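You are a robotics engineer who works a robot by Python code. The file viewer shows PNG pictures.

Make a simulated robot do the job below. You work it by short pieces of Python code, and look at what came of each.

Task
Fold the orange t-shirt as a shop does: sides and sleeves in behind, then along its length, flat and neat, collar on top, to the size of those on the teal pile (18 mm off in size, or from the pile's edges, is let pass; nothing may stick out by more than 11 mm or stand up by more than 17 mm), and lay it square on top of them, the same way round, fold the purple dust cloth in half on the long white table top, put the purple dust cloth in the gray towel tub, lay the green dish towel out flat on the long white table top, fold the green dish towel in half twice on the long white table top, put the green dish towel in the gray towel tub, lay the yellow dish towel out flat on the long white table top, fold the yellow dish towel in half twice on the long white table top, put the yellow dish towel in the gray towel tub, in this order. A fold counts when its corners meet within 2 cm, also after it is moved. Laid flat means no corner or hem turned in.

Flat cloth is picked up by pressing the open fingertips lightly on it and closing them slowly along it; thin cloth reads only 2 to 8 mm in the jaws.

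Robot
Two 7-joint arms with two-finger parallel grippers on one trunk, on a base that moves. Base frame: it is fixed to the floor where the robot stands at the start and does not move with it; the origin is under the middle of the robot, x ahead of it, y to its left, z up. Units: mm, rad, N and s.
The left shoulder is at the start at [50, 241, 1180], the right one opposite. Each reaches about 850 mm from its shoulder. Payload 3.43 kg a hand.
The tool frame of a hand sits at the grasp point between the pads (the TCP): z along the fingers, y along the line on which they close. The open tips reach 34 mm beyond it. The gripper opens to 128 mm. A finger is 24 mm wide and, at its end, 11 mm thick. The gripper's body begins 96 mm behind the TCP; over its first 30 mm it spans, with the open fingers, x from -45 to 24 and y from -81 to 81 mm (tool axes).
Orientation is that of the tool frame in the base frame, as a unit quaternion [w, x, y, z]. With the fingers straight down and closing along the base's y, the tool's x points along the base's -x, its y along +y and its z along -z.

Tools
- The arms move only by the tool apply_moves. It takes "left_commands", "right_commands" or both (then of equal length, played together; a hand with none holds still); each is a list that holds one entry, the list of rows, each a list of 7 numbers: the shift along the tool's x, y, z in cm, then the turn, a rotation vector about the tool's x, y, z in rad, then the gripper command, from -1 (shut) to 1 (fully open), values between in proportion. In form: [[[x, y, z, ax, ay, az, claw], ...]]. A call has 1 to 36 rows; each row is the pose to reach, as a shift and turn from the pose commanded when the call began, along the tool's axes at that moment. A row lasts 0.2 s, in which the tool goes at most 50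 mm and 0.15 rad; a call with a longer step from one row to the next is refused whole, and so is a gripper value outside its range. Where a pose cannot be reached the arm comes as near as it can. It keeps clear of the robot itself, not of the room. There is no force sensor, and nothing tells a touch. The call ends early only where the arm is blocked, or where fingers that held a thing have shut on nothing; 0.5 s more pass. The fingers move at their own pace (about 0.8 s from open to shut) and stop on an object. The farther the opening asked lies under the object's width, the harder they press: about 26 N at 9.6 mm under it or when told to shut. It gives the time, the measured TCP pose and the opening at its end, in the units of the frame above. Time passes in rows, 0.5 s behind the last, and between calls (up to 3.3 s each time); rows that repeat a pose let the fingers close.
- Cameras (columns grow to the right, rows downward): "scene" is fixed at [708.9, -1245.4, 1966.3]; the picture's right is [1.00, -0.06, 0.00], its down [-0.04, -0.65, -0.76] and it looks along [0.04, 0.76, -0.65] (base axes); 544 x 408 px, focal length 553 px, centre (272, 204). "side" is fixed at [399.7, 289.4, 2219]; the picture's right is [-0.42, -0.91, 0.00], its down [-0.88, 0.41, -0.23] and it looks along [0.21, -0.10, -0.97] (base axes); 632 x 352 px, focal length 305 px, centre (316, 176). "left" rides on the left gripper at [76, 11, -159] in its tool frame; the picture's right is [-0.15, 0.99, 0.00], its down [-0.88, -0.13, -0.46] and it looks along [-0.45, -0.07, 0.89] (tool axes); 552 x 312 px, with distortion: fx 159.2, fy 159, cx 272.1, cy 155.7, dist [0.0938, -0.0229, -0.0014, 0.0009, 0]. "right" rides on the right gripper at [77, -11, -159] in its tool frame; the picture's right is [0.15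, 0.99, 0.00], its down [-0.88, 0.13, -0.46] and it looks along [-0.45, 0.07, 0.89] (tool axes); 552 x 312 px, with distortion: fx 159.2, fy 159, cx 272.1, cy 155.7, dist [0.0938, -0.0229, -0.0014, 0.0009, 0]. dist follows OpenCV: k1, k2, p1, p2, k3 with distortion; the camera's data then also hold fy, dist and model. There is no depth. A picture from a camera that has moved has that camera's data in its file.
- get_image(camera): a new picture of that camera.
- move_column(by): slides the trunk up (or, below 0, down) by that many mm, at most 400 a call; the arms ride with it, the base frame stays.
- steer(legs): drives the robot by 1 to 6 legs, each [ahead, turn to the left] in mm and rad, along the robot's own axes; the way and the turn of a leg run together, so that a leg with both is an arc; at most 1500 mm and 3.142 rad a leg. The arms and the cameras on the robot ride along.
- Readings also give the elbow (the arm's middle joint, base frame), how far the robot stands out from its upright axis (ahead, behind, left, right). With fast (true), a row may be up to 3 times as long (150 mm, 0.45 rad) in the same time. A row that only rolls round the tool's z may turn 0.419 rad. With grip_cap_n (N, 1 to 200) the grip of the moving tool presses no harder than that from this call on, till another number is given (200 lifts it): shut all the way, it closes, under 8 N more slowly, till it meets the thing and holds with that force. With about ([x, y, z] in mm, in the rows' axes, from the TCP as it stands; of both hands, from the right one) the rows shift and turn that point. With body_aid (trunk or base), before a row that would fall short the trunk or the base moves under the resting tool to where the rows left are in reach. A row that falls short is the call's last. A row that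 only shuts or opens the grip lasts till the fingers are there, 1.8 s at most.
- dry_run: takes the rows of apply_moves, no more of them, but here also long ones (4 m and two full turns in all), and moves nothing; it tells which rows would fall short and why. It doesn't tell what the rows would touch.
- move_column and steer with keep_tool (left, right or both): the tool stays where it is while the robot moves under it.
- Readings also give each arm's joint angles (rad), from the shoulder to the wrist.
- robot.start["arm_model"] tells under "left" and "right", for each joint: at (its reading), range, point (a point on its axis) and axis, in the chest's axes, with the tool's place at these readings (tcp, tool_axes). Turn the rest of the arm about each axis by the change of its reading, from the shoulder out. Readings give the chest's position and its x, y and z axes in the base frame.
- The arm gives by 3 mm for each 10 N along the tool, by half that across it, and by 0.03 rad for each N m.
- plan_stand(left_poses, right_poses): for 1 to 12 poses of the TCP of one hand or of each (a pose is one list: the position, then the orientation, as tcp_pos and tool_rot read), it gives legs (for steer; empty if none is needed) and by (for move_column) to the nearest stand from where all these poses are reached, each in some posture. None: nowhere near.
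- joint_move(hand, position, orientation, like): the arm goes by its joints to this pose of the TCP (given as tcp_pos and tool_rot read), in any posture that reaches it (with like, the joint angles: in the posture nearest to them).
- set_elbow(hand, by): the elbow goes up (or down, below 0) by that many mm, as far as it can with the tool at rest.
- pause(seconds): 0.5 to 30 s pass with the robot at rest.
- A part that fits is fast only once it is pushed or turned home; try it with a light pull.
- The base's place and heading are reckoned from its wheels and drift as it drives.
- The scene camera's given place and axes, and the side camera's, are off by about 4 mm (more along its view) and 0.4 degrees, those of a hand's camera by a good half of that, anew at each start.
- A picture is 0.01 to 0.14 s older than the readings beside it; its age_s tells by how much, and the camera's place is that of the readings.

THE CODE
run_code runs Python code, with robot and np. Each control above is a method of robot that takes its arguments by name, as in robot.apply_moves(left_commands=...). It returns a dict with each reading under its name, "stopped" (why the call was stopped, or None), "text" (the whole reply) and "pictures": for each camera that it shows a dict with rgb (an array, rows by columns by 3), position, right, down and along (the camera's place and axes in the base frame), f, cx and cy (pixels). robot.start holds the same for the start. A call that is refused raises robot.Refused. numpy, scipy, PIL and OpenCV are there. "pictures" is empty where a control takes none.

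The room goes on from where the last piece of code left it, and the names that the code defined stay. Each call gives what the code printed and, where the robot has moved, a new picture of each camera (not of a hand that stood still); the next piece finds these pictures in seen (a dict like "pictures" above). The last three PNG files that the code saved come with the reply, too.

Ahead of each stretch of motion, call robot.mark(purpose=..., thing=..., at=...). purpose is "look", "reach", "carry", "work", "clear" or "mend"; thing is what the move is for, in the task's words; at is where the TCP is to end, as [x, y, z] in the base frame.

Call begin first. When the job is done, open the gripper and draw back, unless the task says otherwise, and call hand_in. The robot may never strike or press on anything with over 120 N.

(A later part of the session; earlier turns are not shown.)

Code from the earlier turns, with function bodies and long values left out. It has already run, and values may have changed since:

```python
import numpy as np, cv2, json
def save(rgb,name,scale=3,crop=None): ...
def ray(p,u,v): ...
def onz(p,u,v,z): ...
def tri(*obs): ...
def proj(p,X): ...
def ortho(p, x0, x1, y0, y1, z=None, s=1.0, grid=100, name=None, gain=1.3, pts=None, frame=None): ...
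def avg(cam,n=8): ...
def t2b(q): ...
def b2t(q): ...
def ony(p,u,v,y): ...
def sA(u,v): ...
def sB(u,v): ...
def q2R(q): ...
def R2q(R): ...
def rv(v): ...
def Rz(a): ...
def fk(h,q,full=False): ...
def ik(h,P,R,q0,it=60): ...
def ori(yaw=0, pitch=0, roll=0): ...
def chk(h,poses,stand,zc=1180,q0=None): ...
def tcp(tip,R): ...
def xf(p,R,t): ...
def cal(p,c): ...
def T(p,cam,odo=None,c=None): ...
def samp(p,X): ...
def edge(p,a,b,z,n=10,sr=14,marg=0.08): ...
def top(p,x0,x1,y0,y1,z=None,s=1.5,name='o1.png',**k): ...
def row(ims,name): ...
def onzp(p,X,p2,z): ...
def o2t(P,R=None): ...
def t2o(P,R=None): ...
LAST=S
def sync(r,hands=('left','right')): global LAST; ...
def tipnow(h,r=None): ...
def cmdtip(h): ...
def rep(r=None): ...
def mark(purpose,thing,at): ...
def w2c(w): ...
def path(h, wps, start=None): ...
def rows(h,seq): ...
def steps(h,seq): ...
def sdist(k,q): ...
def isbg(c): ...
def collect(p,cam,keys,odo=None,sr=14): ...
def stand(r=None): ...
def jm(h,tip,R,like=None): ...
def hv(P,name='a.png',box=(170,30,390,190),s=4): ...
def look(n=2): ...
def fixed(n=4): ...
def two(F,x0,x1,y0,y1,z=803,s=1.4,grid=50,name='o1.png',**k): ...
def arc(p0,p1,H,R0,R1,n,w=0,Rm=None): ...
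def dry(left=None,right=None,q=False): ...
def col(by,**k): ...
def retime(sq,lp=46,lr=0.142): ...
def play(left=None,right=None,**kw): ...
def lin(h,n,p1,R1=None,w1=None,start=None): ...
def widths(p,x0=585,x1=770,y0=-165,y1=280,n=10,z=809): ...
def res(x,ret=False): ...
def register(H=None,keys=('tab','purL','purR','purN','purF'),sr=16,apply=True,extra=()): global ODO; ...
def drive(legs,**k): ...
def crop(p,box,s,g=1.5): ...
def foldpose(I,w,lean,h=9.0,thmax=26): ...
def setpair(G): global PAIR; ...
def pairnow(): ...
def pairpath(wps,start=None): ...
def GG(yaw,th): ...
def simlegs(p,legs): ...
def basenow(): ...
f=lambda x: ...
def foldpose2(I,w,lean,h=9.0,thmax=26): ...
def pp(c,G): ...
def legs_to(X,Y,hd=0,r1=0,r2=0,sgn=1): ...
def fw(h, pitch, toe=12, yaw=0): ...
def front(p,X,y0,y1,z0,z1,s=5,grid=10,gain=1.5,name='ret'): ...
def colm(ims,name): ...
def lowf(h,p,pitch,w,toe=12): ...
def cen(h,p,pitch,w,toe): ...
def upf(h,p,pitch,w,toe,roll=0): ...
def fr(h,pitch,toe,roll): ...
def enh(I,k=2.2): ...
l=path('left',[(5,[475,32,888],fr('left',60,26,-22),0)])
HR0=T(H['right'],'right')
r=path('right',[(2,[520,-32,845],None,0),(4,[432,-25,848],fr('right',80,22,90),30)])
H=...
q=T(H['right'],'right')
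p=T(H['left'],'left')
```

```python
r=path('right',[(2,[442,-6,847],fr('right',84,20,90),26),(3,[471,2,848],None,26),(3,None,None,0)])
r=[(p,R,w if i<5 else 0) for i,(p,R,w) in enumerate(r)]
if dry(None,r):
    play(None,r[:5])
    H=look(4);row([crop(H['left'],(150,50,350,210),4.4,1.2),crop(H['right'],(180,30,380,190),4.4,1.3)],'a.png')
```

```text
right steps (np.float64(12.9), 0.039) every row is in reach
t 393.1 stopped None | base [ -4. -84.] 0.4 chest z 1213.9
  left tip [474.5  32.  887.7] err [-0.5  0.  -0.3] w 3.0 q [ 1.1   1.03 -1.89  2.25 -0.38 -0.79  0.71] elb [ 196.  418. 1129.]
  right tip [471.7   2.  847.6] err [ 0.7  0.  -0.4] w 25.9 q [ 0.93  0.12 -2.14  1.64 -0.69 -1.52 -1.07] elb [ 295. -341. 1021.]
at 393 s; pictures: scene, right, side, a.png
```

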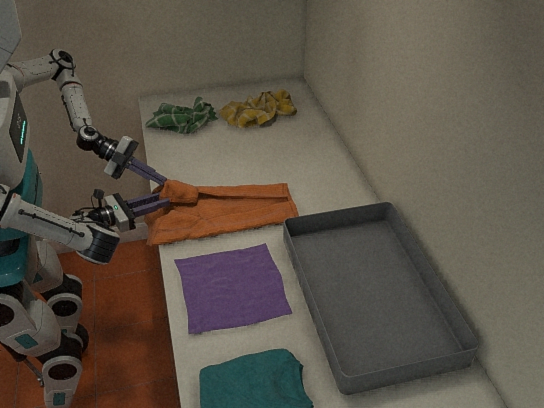

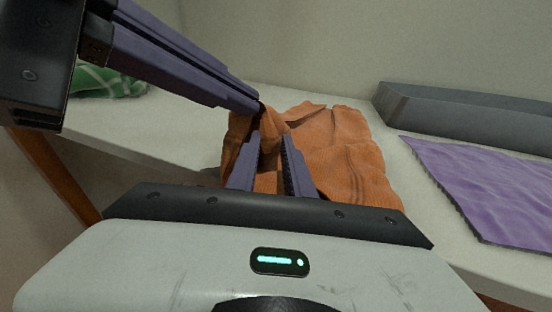

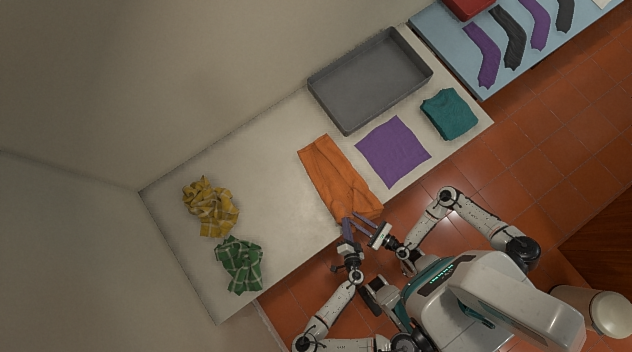

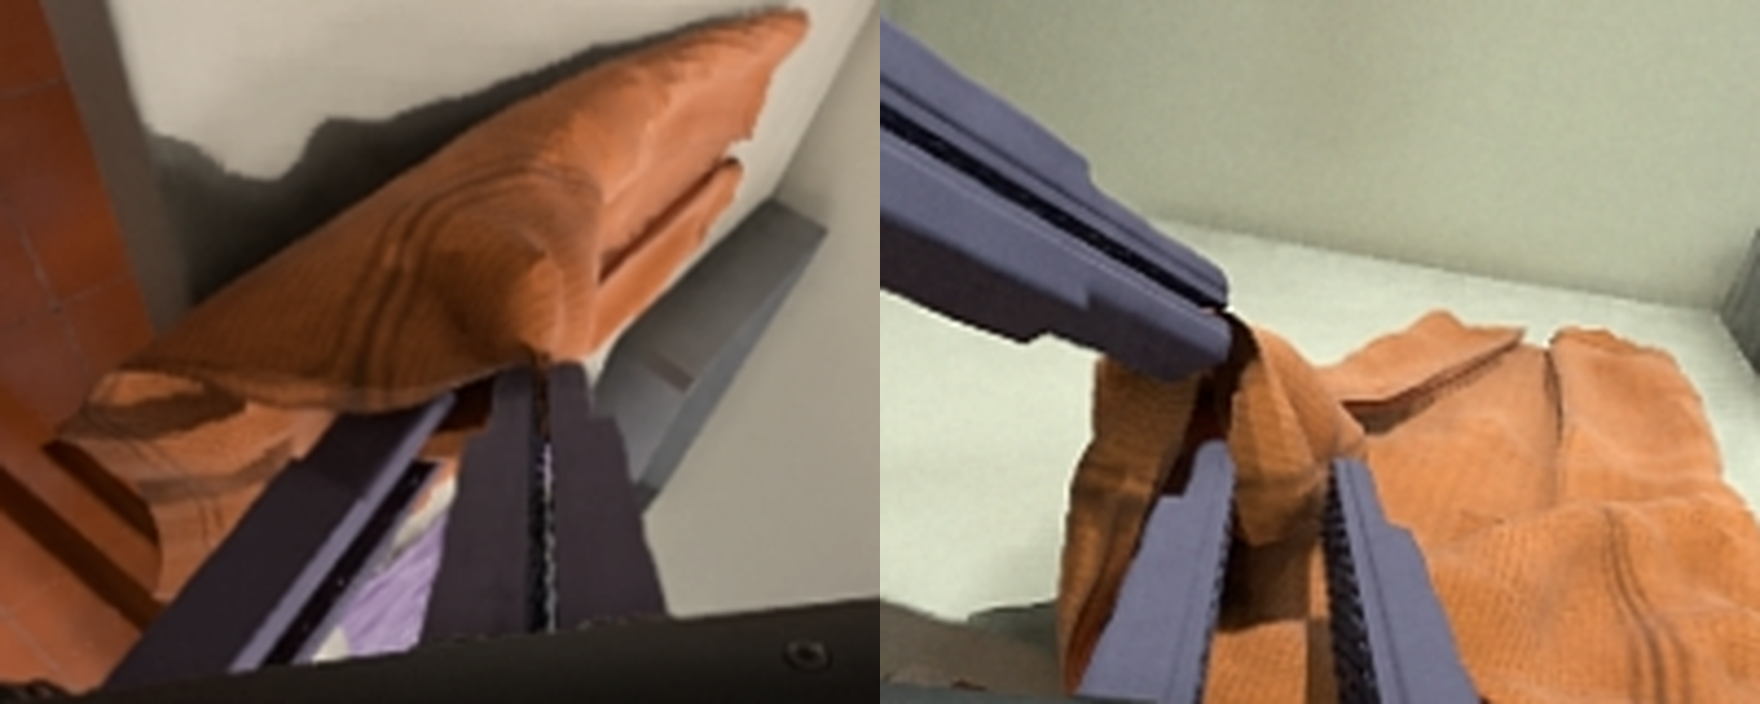

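```python
mark('work','orange t-shirt left sleeve',[470,-95,840])
play(None,lin('right',1,None,None,0),show=False)
print(LAST['right_gripper_width'])
if LAST['right_gripper_width']>1:
    l=path('left',[(2,None,None,20),(4,[440,85,905],fr('left',52,20,-5),24),(5,[500,130,930],fr('left',30,15,0),30)])
    r=path('right',[(3,None,None,0),(4,[484,-50,858],fr('right',80,24,125),0),(4,[503,-92,830],fr('right',70,28,160),0)])
    if dry(l,r):
        play(l,r)
        H=look(6);F=fixed(8)
        row([crop(H['left'],(170,50,390,220),4,1.2),crop(H['right'],(150,10,370,180),4,1.3)],'a.png')
        row([top(F[c],380,680,-200,90,z=812,s=3,name='ret',grid=20,gain=1.3) for c in F],'b.png')
```

```text
2.5
left steps (np.float64(23.9), 0.1) right steps (np.float64(18.9), 0.195) every row is in reach
t 398.5 stopped None | base [ -4. -84.] 0.4 chest z 1214.2
  left tip [500.3 129.6 930. ] err [ 0.3 -0.4  0. ] w 28.8 q [ 1.86  1.09 -2.12  2.12  1.16 -0.77 -0.44] elb [ 198.  428. 1250.]
  right tip [503.2 -92.  829.5] err [ 0.2  0.  -0.5] w 2.5 q [ 1.16  0.52 -2.21  1.87 -0.66 -1.11 -2.09] elb [ 302. -458. 1091.]
at 399 s; pictures: scene, right, left, side, a.png, b.png
```

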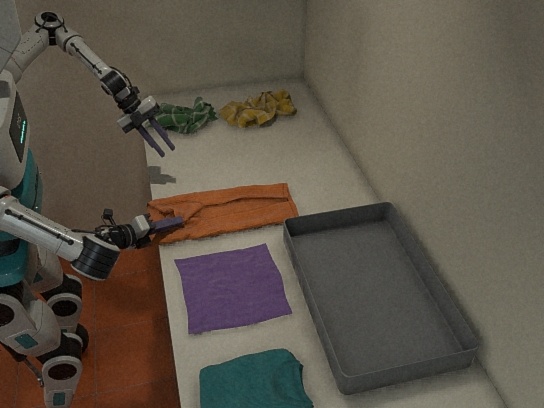

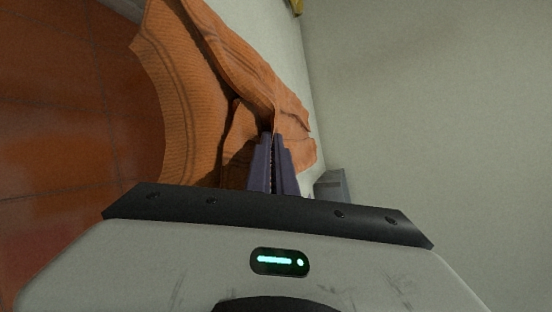

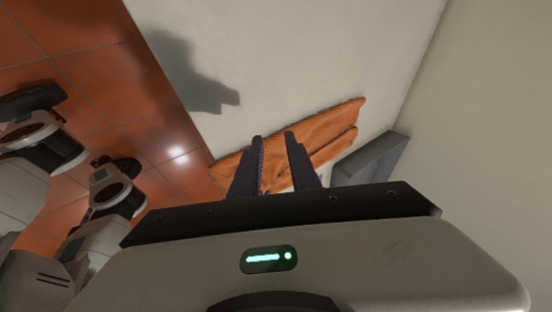

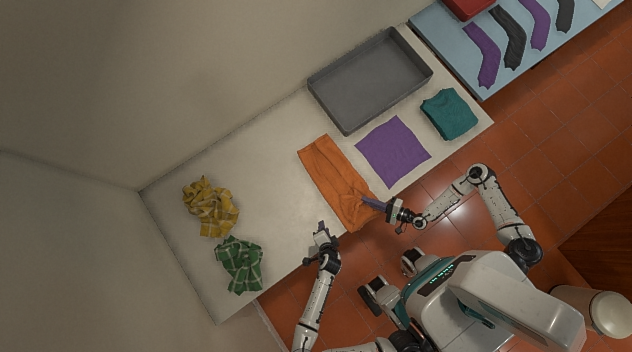

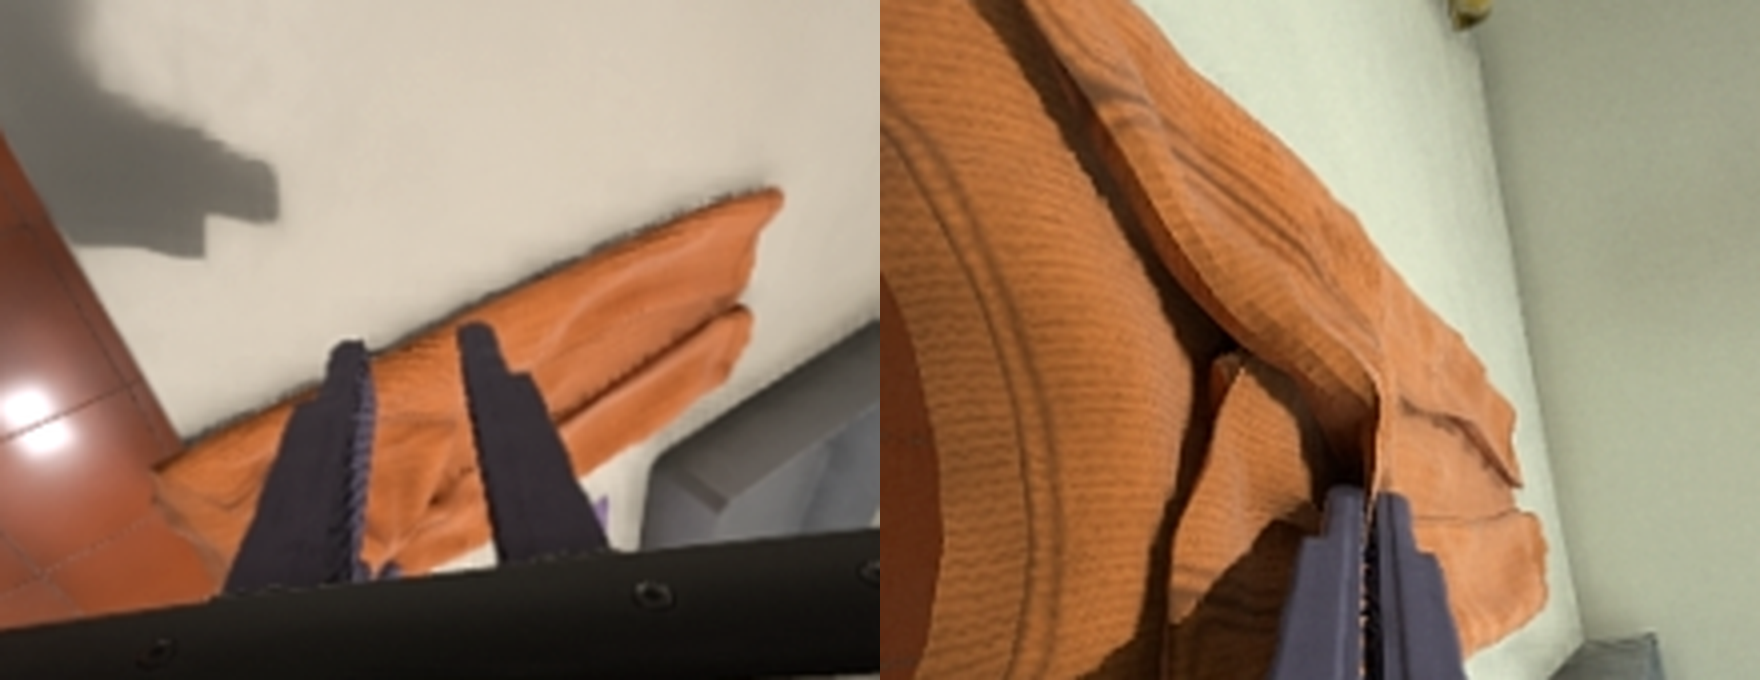

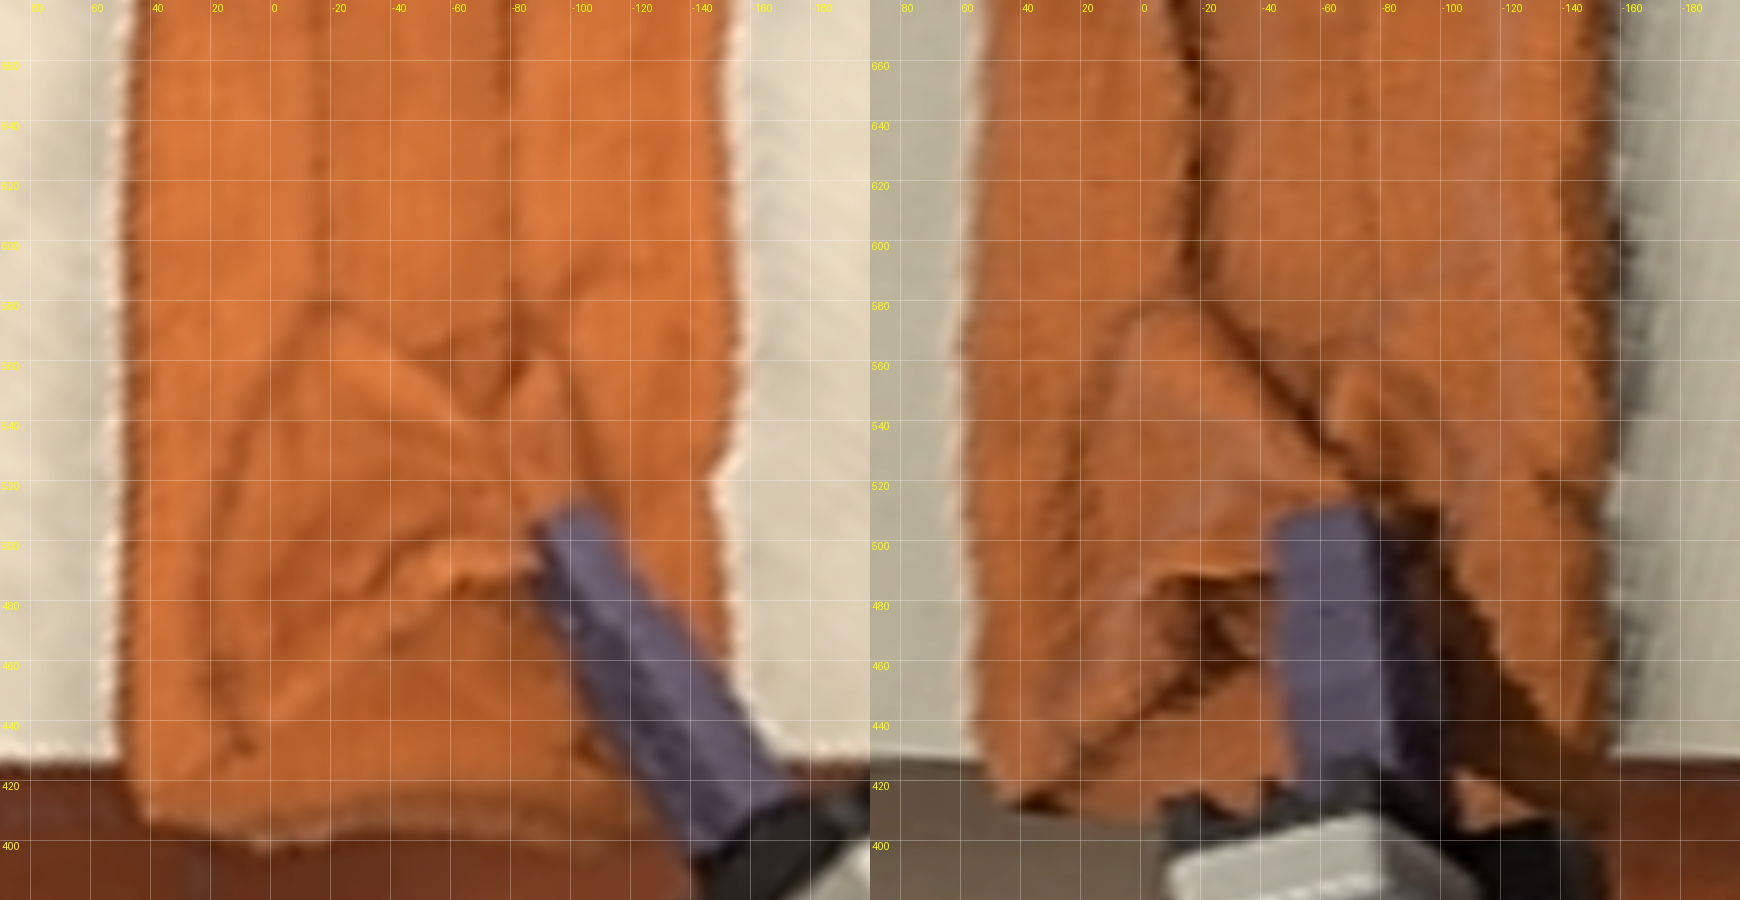

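```python
r=path('right',[(5,[503,-113,827],fr('right',66,42,172),0)])
if dry(None,r):
    play(None,r)
    H=look(4);F=fixed(8)
    row([top(F[c],380,900,-200,90,z=810,s=1.8,name='ret',grid=20,gain=1.3) for c in F]+[crop(H['right'],(120,0,370,200),2.6,1.3)],'b.png')
```

```text
right steps (np.float64(8.4), 0.089) every row is in reach
t 400.2 stopped None | base [ -4. -84.] 0.4 chest z 1213.7
  left tip [500.1 129.5 929.7] err [ 0.1 -0.5 -0.3] w 28.8 q [ 1.86  1.09 -2.12  2.12  1.15 -0.77 -0.44] elb [ 198.  428. 1249.]
  right tip [ 503.6 -113.   826.5] err [ 0.6 -0.  -0.5] w 2.5 q [ 1.17  0.72 -2.17  1.81 -1.04 -0.7  -1.98] elb [ 275. -512. 1109.]
at 409 s; pictures: scene, right, side, b.png
```

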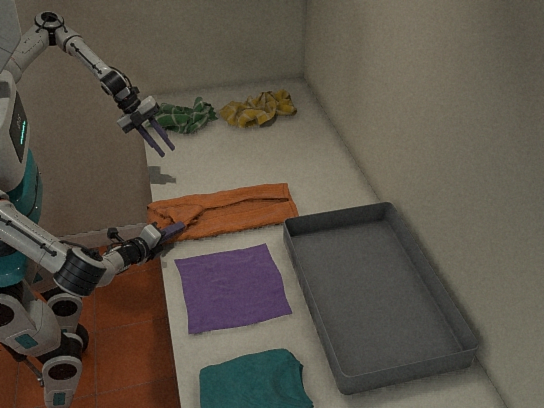

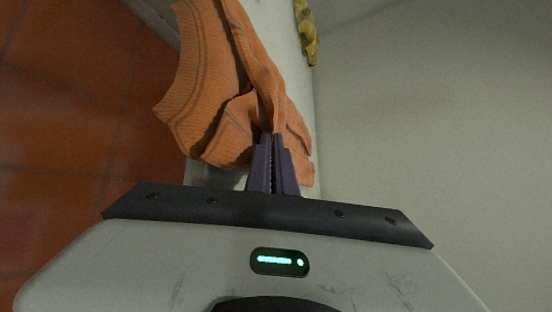

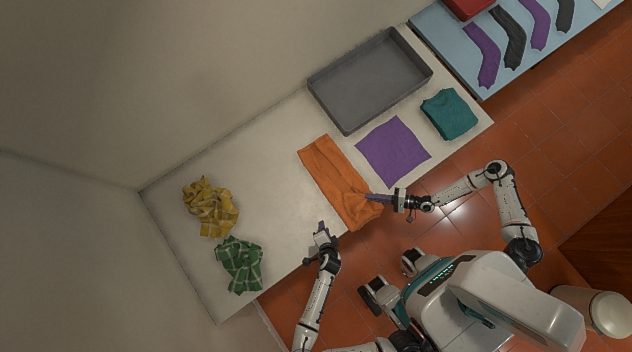

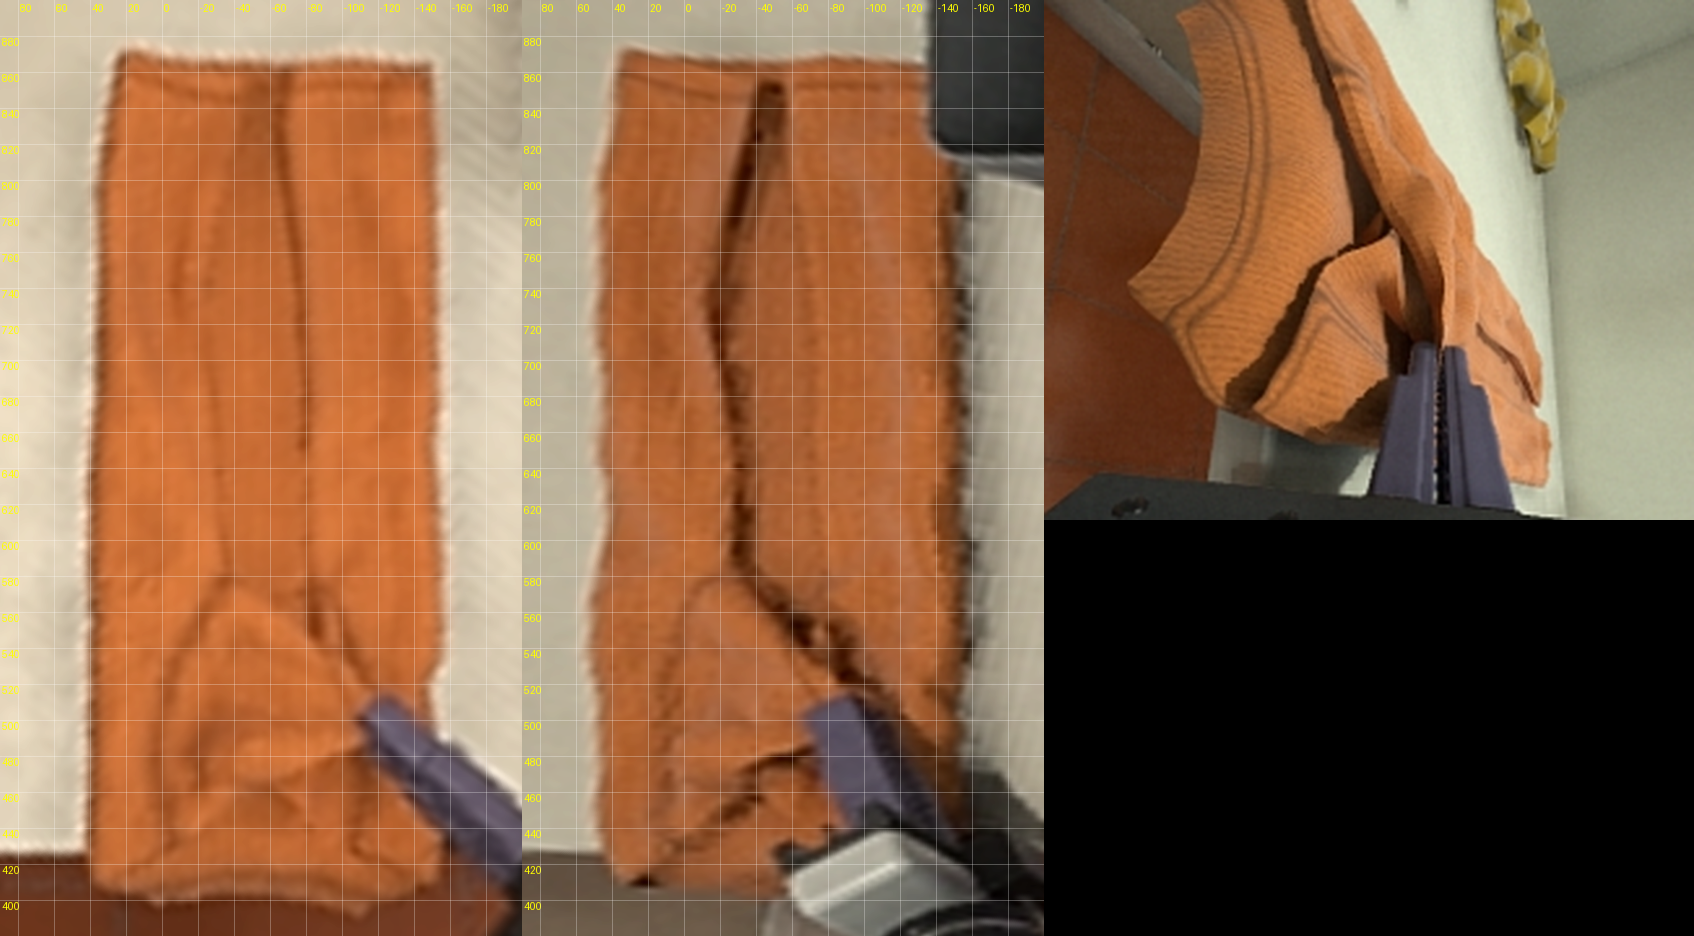

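```python
p0,R0=cmdtip('right');up=R0[:,1]*np.sign(R0[2,1])
r=path('right',[(2,p0+up*7,None,18),(2,p0+up*7-R0[:,2]*26,None,18),(6,[450,-75,862],fr('right',82,12,92),0)])
if dry(None,r):
    mark('clear','orange t-shirt',tcp(*r[-1][:2]))
    play(None,r)
    H=look(6);F=fixed(8)
    row([top(F[c],380,640,-200,90,z=812,s=3,name='ret',grid=20,gain=1.3) for c in F],'b.png')
    crop(H['right'],(150,60,400,200),6,1.2).save('a.png')
```

```text
right steps (np.float64(20.5), 0.331) every row is in reach
t 412.6 stopped None | base [ -4. -84.] 0.4 chest z 1214.4
  left tip [500.1 129.6 929.7] err [ 0.1 -0.4 -0.3] w 28.8 q [ 1.86  1.09 -2.12  2.12  1.15 -0.77 -0.44] elb [ 198.  428. 1250.]
  right tip [450.2 -74.7 861.5] err [ 0.2  0.3 -0.5] w 0.0 q [ 0.6   0.4  -1.78  1.87 -0.93 -1.46 -1.41] elb [ 216. -422.  970.]
at 413 s; pictures: scene, right, side, b.png, a.png
```

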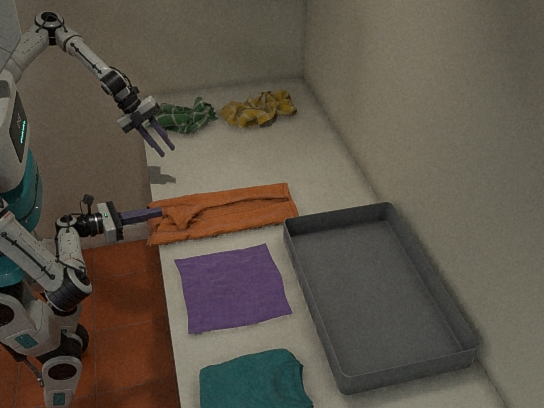

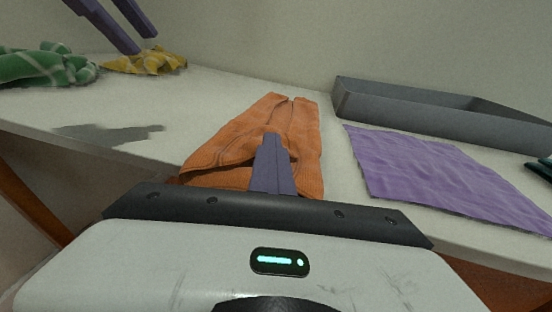

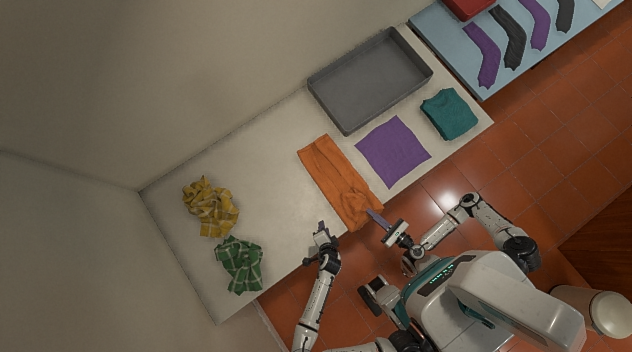

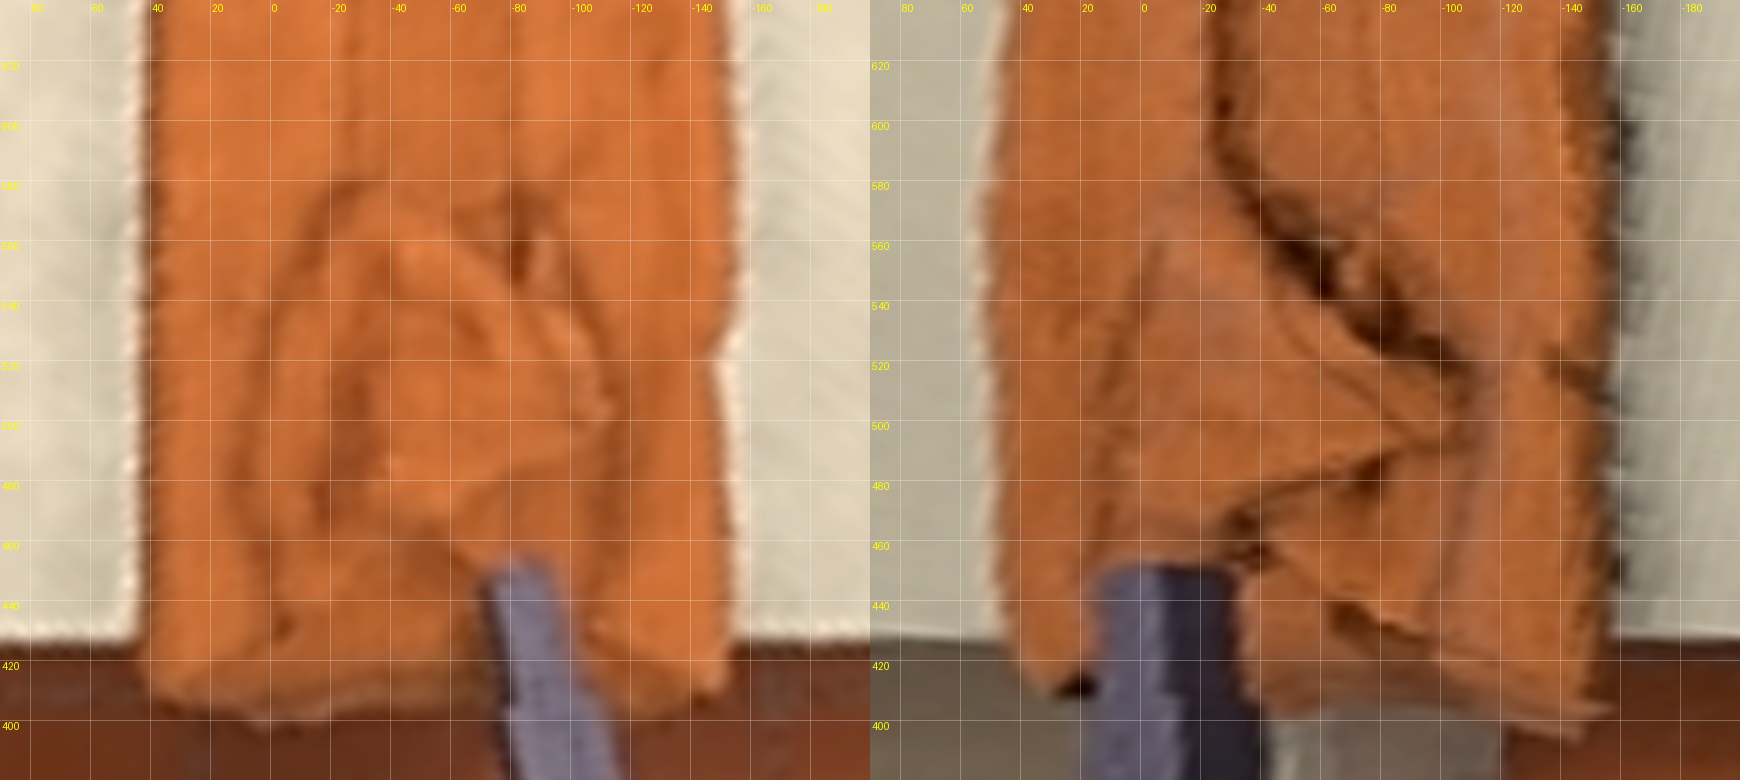

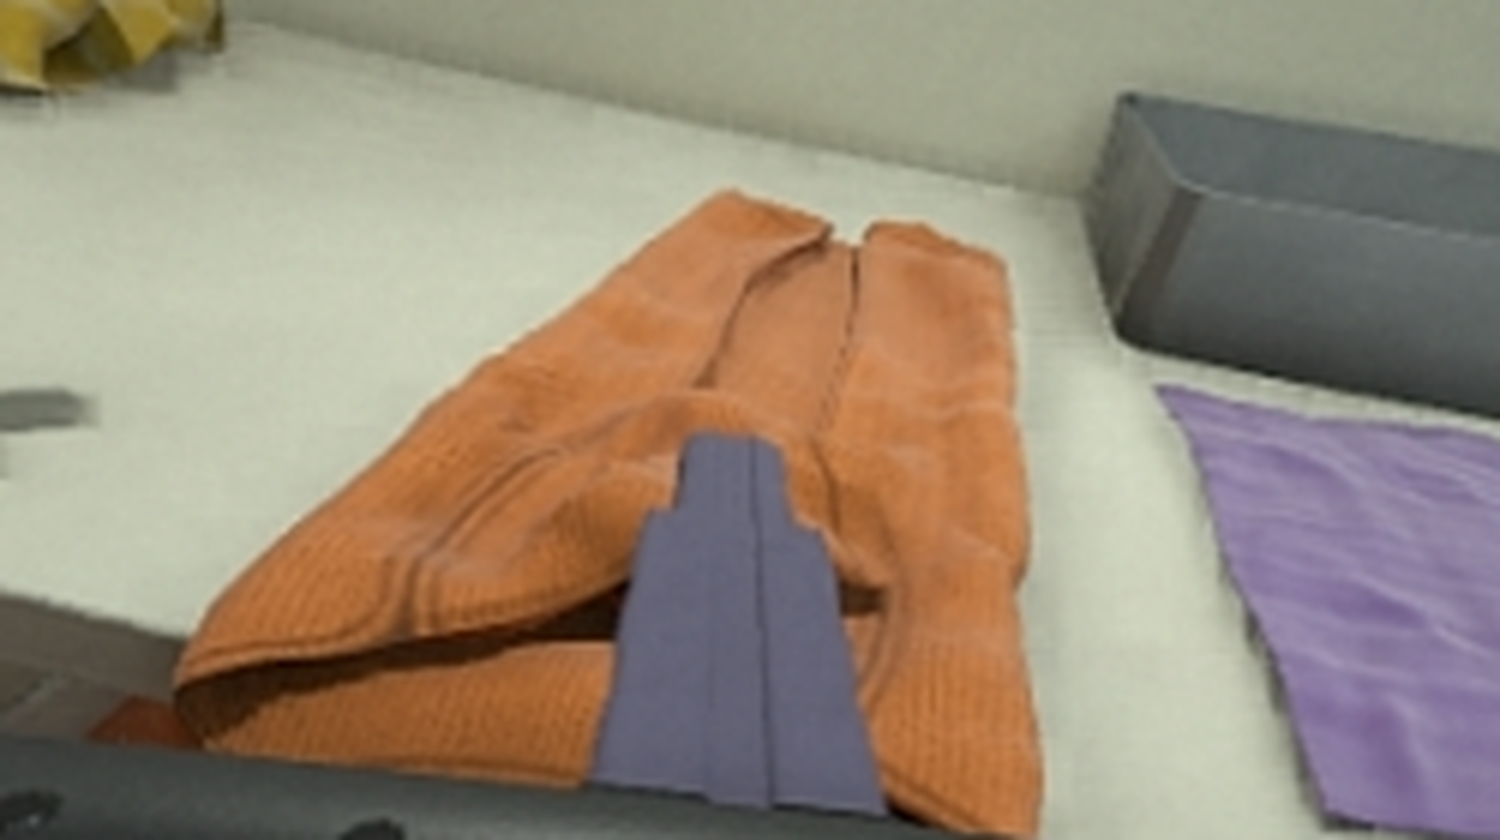

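```python
R=fr('right',86,2,90)
r=path('right',[(4,[527,-55,856],R,26),(4,[528,-57,822],R,26),(2,[528,-57,820],R,26),(3,[524,-57,858],R,26),(3,[450,-60,880],fr('right',70,6,80),26)])
if dry(None,r):
    mark('work','orange t-shirt sleeves',tcp([528,-57,820],R))
    play(None,r[:10]);play(None,r[10:])
    H=look(6);F=fixed(8)
    row([top(F[c],380,900,-200,90,z=810,s=1.8,name='ret',grid=20,gain=1.3) for c in F]+[crop(H['right'],(180,40,380,200),3.4,1.2)],'b.png')
```

```text
right steps (np.float64(36.5), 0.167) every row is in reach
t 414.8 stopped None | base [ -4. -84.] 0.4 chest z 1214.2
  left tip [499.9 129.6 929.8] err [-0.1 -0.4 -0.2] w 28.8 q [ 1.86  1.09 -2.12  2.12  1.15 -0.77 -0.44] elb [ 198.  428. 1250.]
  right tip [529.3 -56.5 820.7] err [1.3 0.5 0.7] w 25.9 q [ 0.6   0.13 -1.69  1.35 -0.93 -1.43 -1.23] elb [ 224. -340.  956.]
t 416.7 stopped None | base [ -4. -84.] 0.4 chest z 1214.3
  left tip [500.2 129.8 929.6] err [ 0.2 -0.2 -0.4] w 28.8 q [ 1.86  1.09 -2.12  2.12  1.15 -0.77 -0.44] elb [ 198.  428. 1250.]
  right tip [450.2 -60.3 879.2] err [ 0.2 -0.3 -0.8] w 25.9 q [ 0.56  0.28 -1.58  1.98 -0.67 -1.58 -1.47] elb [ 213. -388.  957.]
at 417 s; pictures: scene, right, side, b.png
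```

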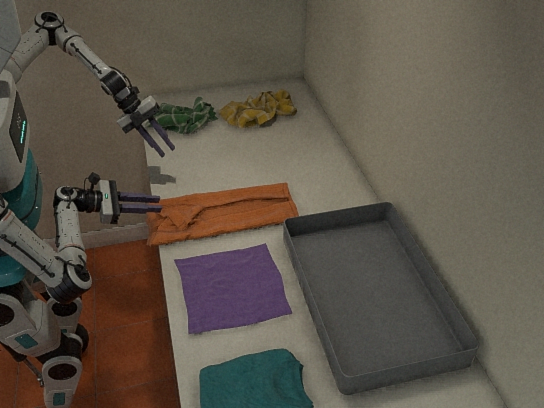

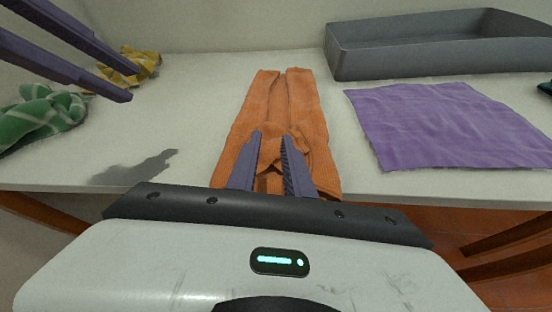

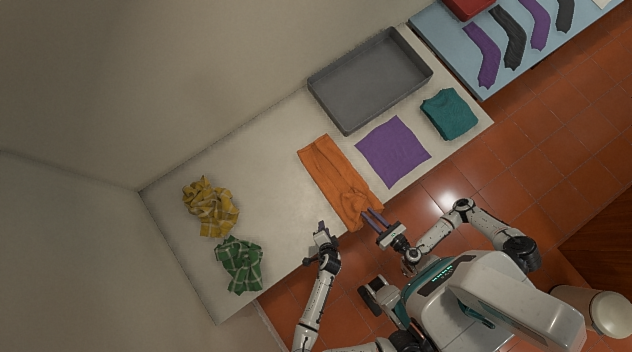

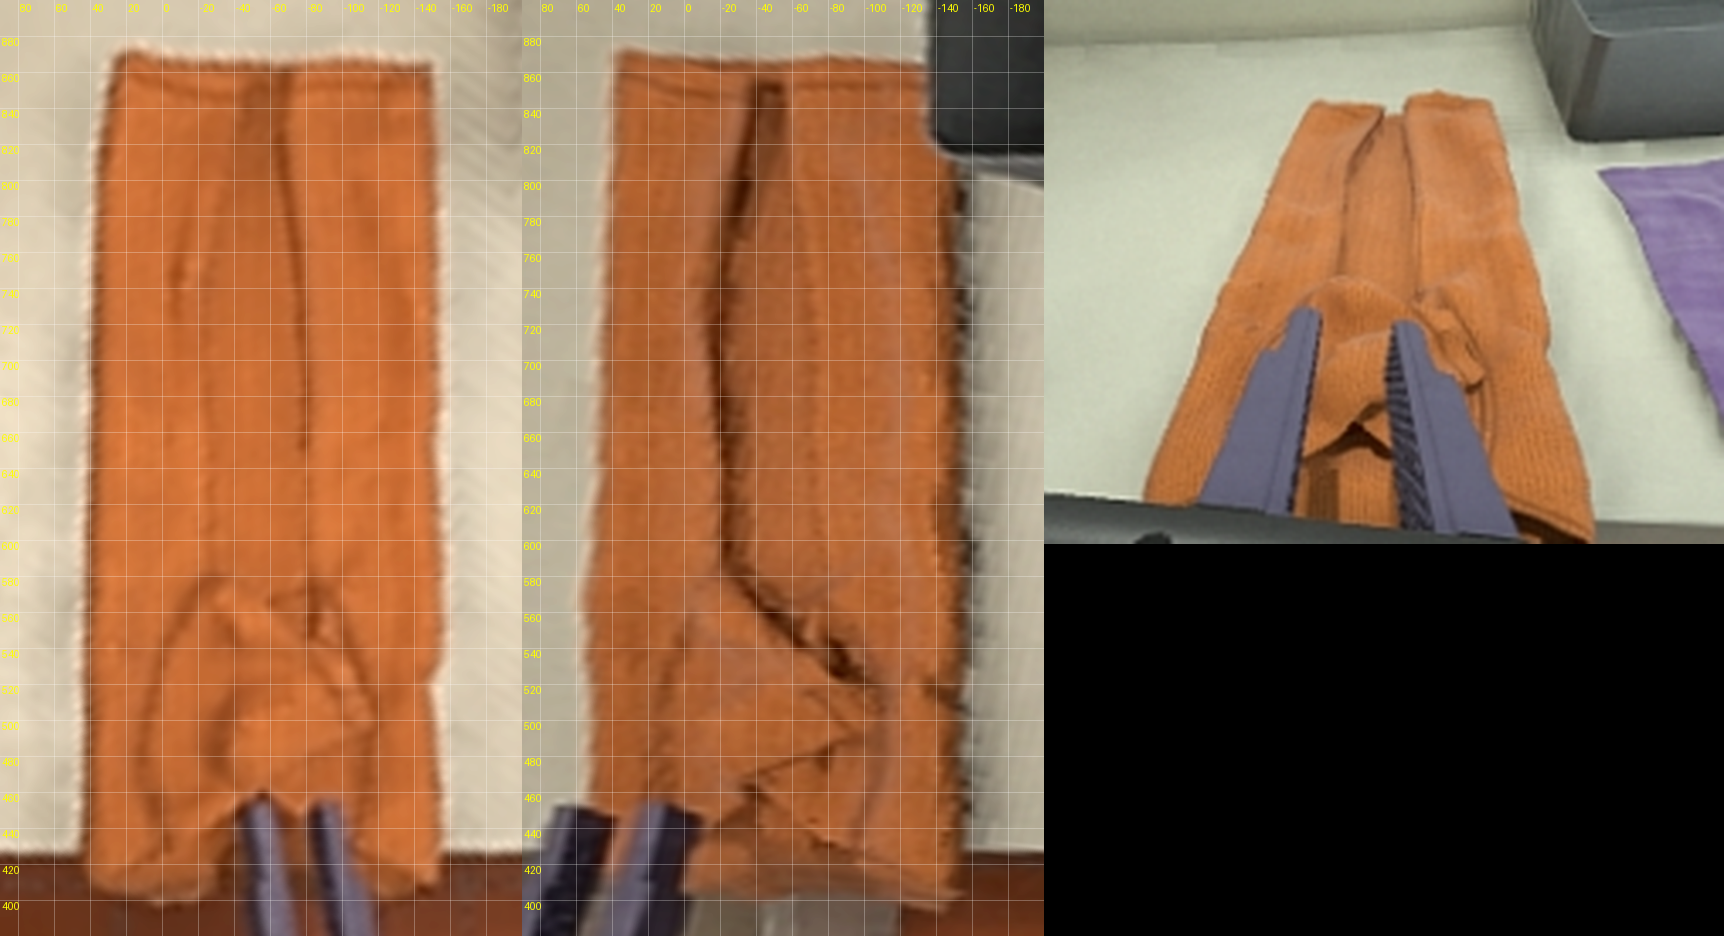

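```python
l=path('left',[(8,[590,-5,880],fr('left',3,13,0),33)])
r=path('right',[(4,[510,-100,905],fr('right',36,10,40),30),(4,[590,-118,880],fr('right',3,13,0),33)])
if dry(l,r):
    mark('reach','orange t-shirt hem',[847,-62,838])
    play(l,r)
    drive([[246,-0.007]])
    H=look(6);F=fixed(8);HT={c:T(H[c],c) for c in H}
    row([top(F['side'],700,920,-220,90,z=804,s=1.9,name='ret',grid=20)]+[top(HT[c],700,920,-220,90,z=804,s=1.9,name='ret',grid=20) for c in HT],'a.png')
    register(H,keys=('tab','purL','purR','purN','purF'),sr=14,apply=False)
```

```text
left steps (np.float64(32.7), 0.087) right steps (np.float64(33.7), 0.323) every row is in reach
t 420.9 stopped None | base [ -4. -84.] 0.4 chest z 1214.9
  left tip [590.3  -5.  879.6] err [ 0.3  0.  -0.4] w 31.8 q [ 1.6   0.29 -1.9   1.06  1.91 -1.12 -0.91] elb [ 346.  235. 1217.]
  right tip [ 590.7 -117.6  879. ] err [ 0.7  0.4 -1. ] w 31.9 q [ 0.95 -0.07 -0.39  1.04  0.48 -1.8  -1.11] elb [ 313. -289. 1049.]
t 423.0 stopped None | base [247. -79.] 0.1 chest z 1214.9
  left tip [840.3  -8.6 879.4] err [0. 0. 0.] w 31.8 q [ 1.6   0.29 -1.9   1.06  1.91 -1.12 -0.91] elb [ 600.  233. 1217.]
  right tip [ 839.4 -121.2  878.8] err [0. 0. 0.] w 31.9 q [ 0.95 -0.07 -0.39  1.04  0.48 -1.8  -1.11] elb [ 559. -289. 1049.]
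register n [0, 8] base shift [1.3 3. ] turn deg -0.16 rms 0.21
at 423 s; pictures: scene, right, left, side, a.png
```

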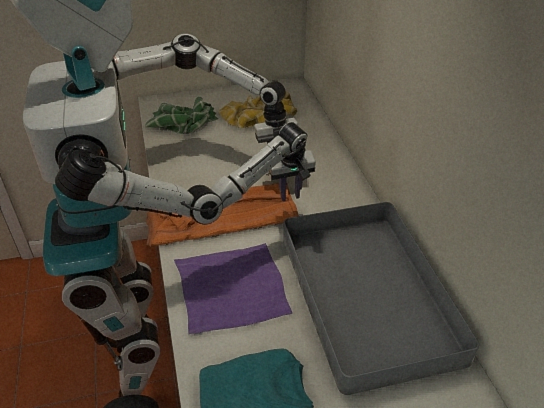

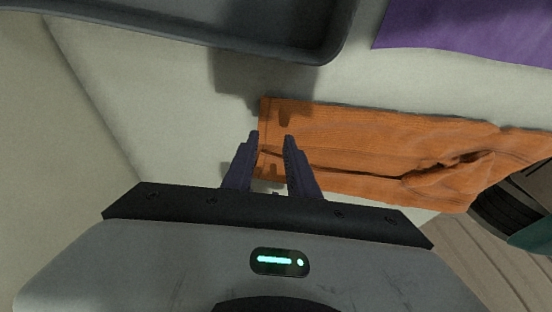

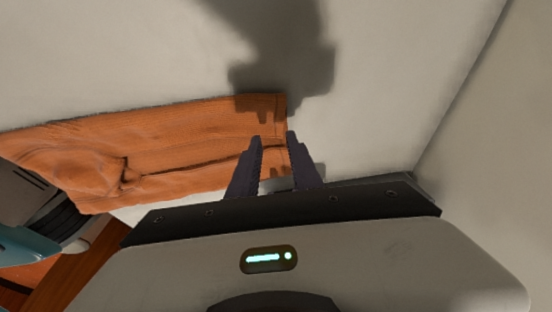

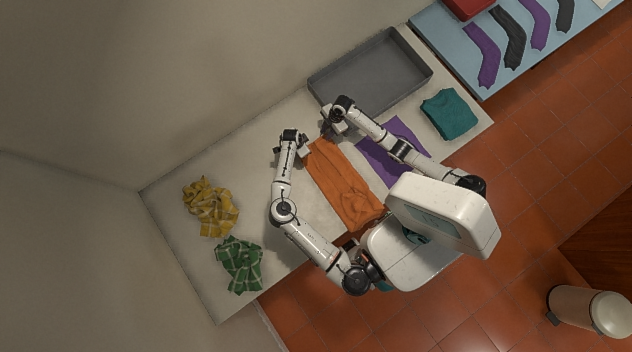

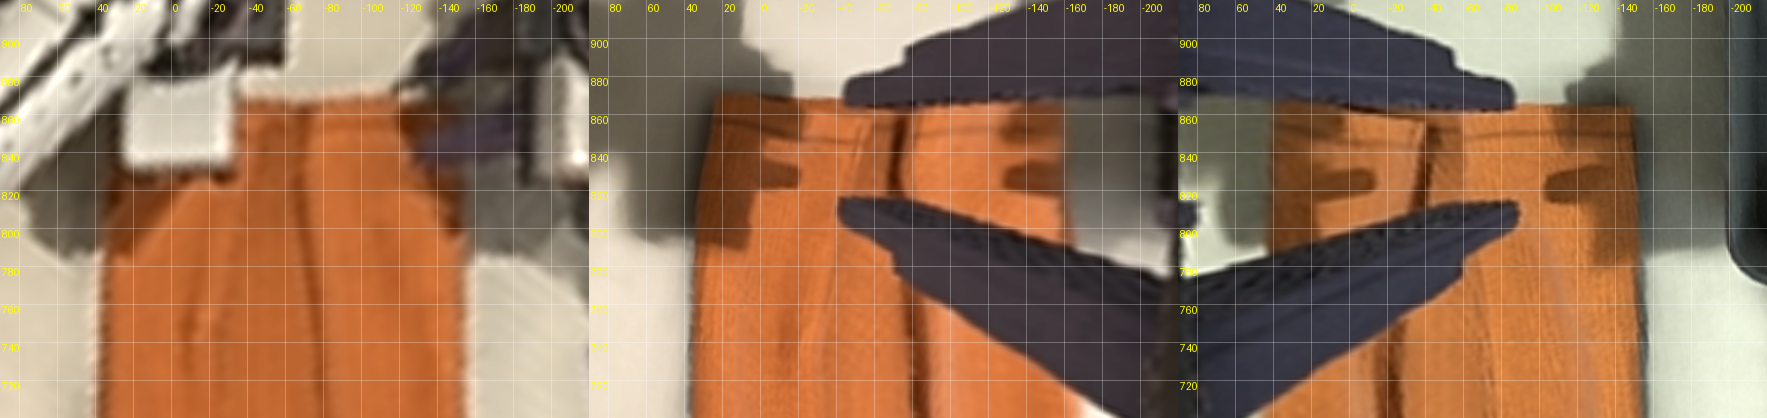

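```python
def pinchX(h,Xfar,Y,z,w=32,R=None,n0=4,n=7):
    R=fr(h,0,8,0) if R is None else R
    s=path(h,[(n0-1,[Xfar-w/2,Y,z+14],R,w),(2,[Xfar-w/2,Y,z],R,w)])
    s+=lin(h,n,[Xfar-w+4,Y,z+0.5],R,0,start=s[-1]);s+=[s[-1]]*2
    return s
l=pinchX('left',865,-12,805.2);r=pinchX('right',861,-113,805.2)
if dry(l,r):
    try:
        play(l[:5],r[:5]);play(l[5:],r[5:])
    except RuntimeError: pass
    H=look(4);row([crop(H['left'],(190,50,350,200),5.4,1.2),crop(H['right'],(200,50,360,200),5.4,1.4)],'a.png')
```

```text
left steps (np.float64(27.1), 0.049) right steps (np.float64(27.0), 0.05) every row is in reach
t 424.4 stopped None | base [248. -79.] 0.1 chest z 1215.0
  left tip [849.3 -11.9 806.7] err [0.3 0.1 1.5] w 31.8 q [ 1.44  0.1  -1.9   0.73  1.87 -1.16 -1.  ] elb [ 604.  176. 1167.]
  right tip [ 845.  -112.7  807.1] err [0.  0.3 1.9] w 31.9 q [ 1.01 -0.16 -0.46  0.67  0.43 -1.6  -1.16] elb [ 566. -262. 1069.]
t 426.7 stopped None | base [248. -79.] 0.1 chest z 1214.8
  left tip [837.8 -12.3 807.2] err [ 0.8 -0.3  1.5] w 6.1 q [ 1.47  0.14 -1.95  0.84  1.88 -1.12 -0.94] elb [ 605.  189. 1176.]
  right tip [ 833.4 -113.1  806.8] err [ 0.4 -0.1  1.1] w 7.6 q [ 0.95 -0.13 -0.46  0.8   0.43 -1.65 -1.13] elb [ 558. -270. 1051.]
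at 427 s; pictures: scene, right, left, side, a.png
```

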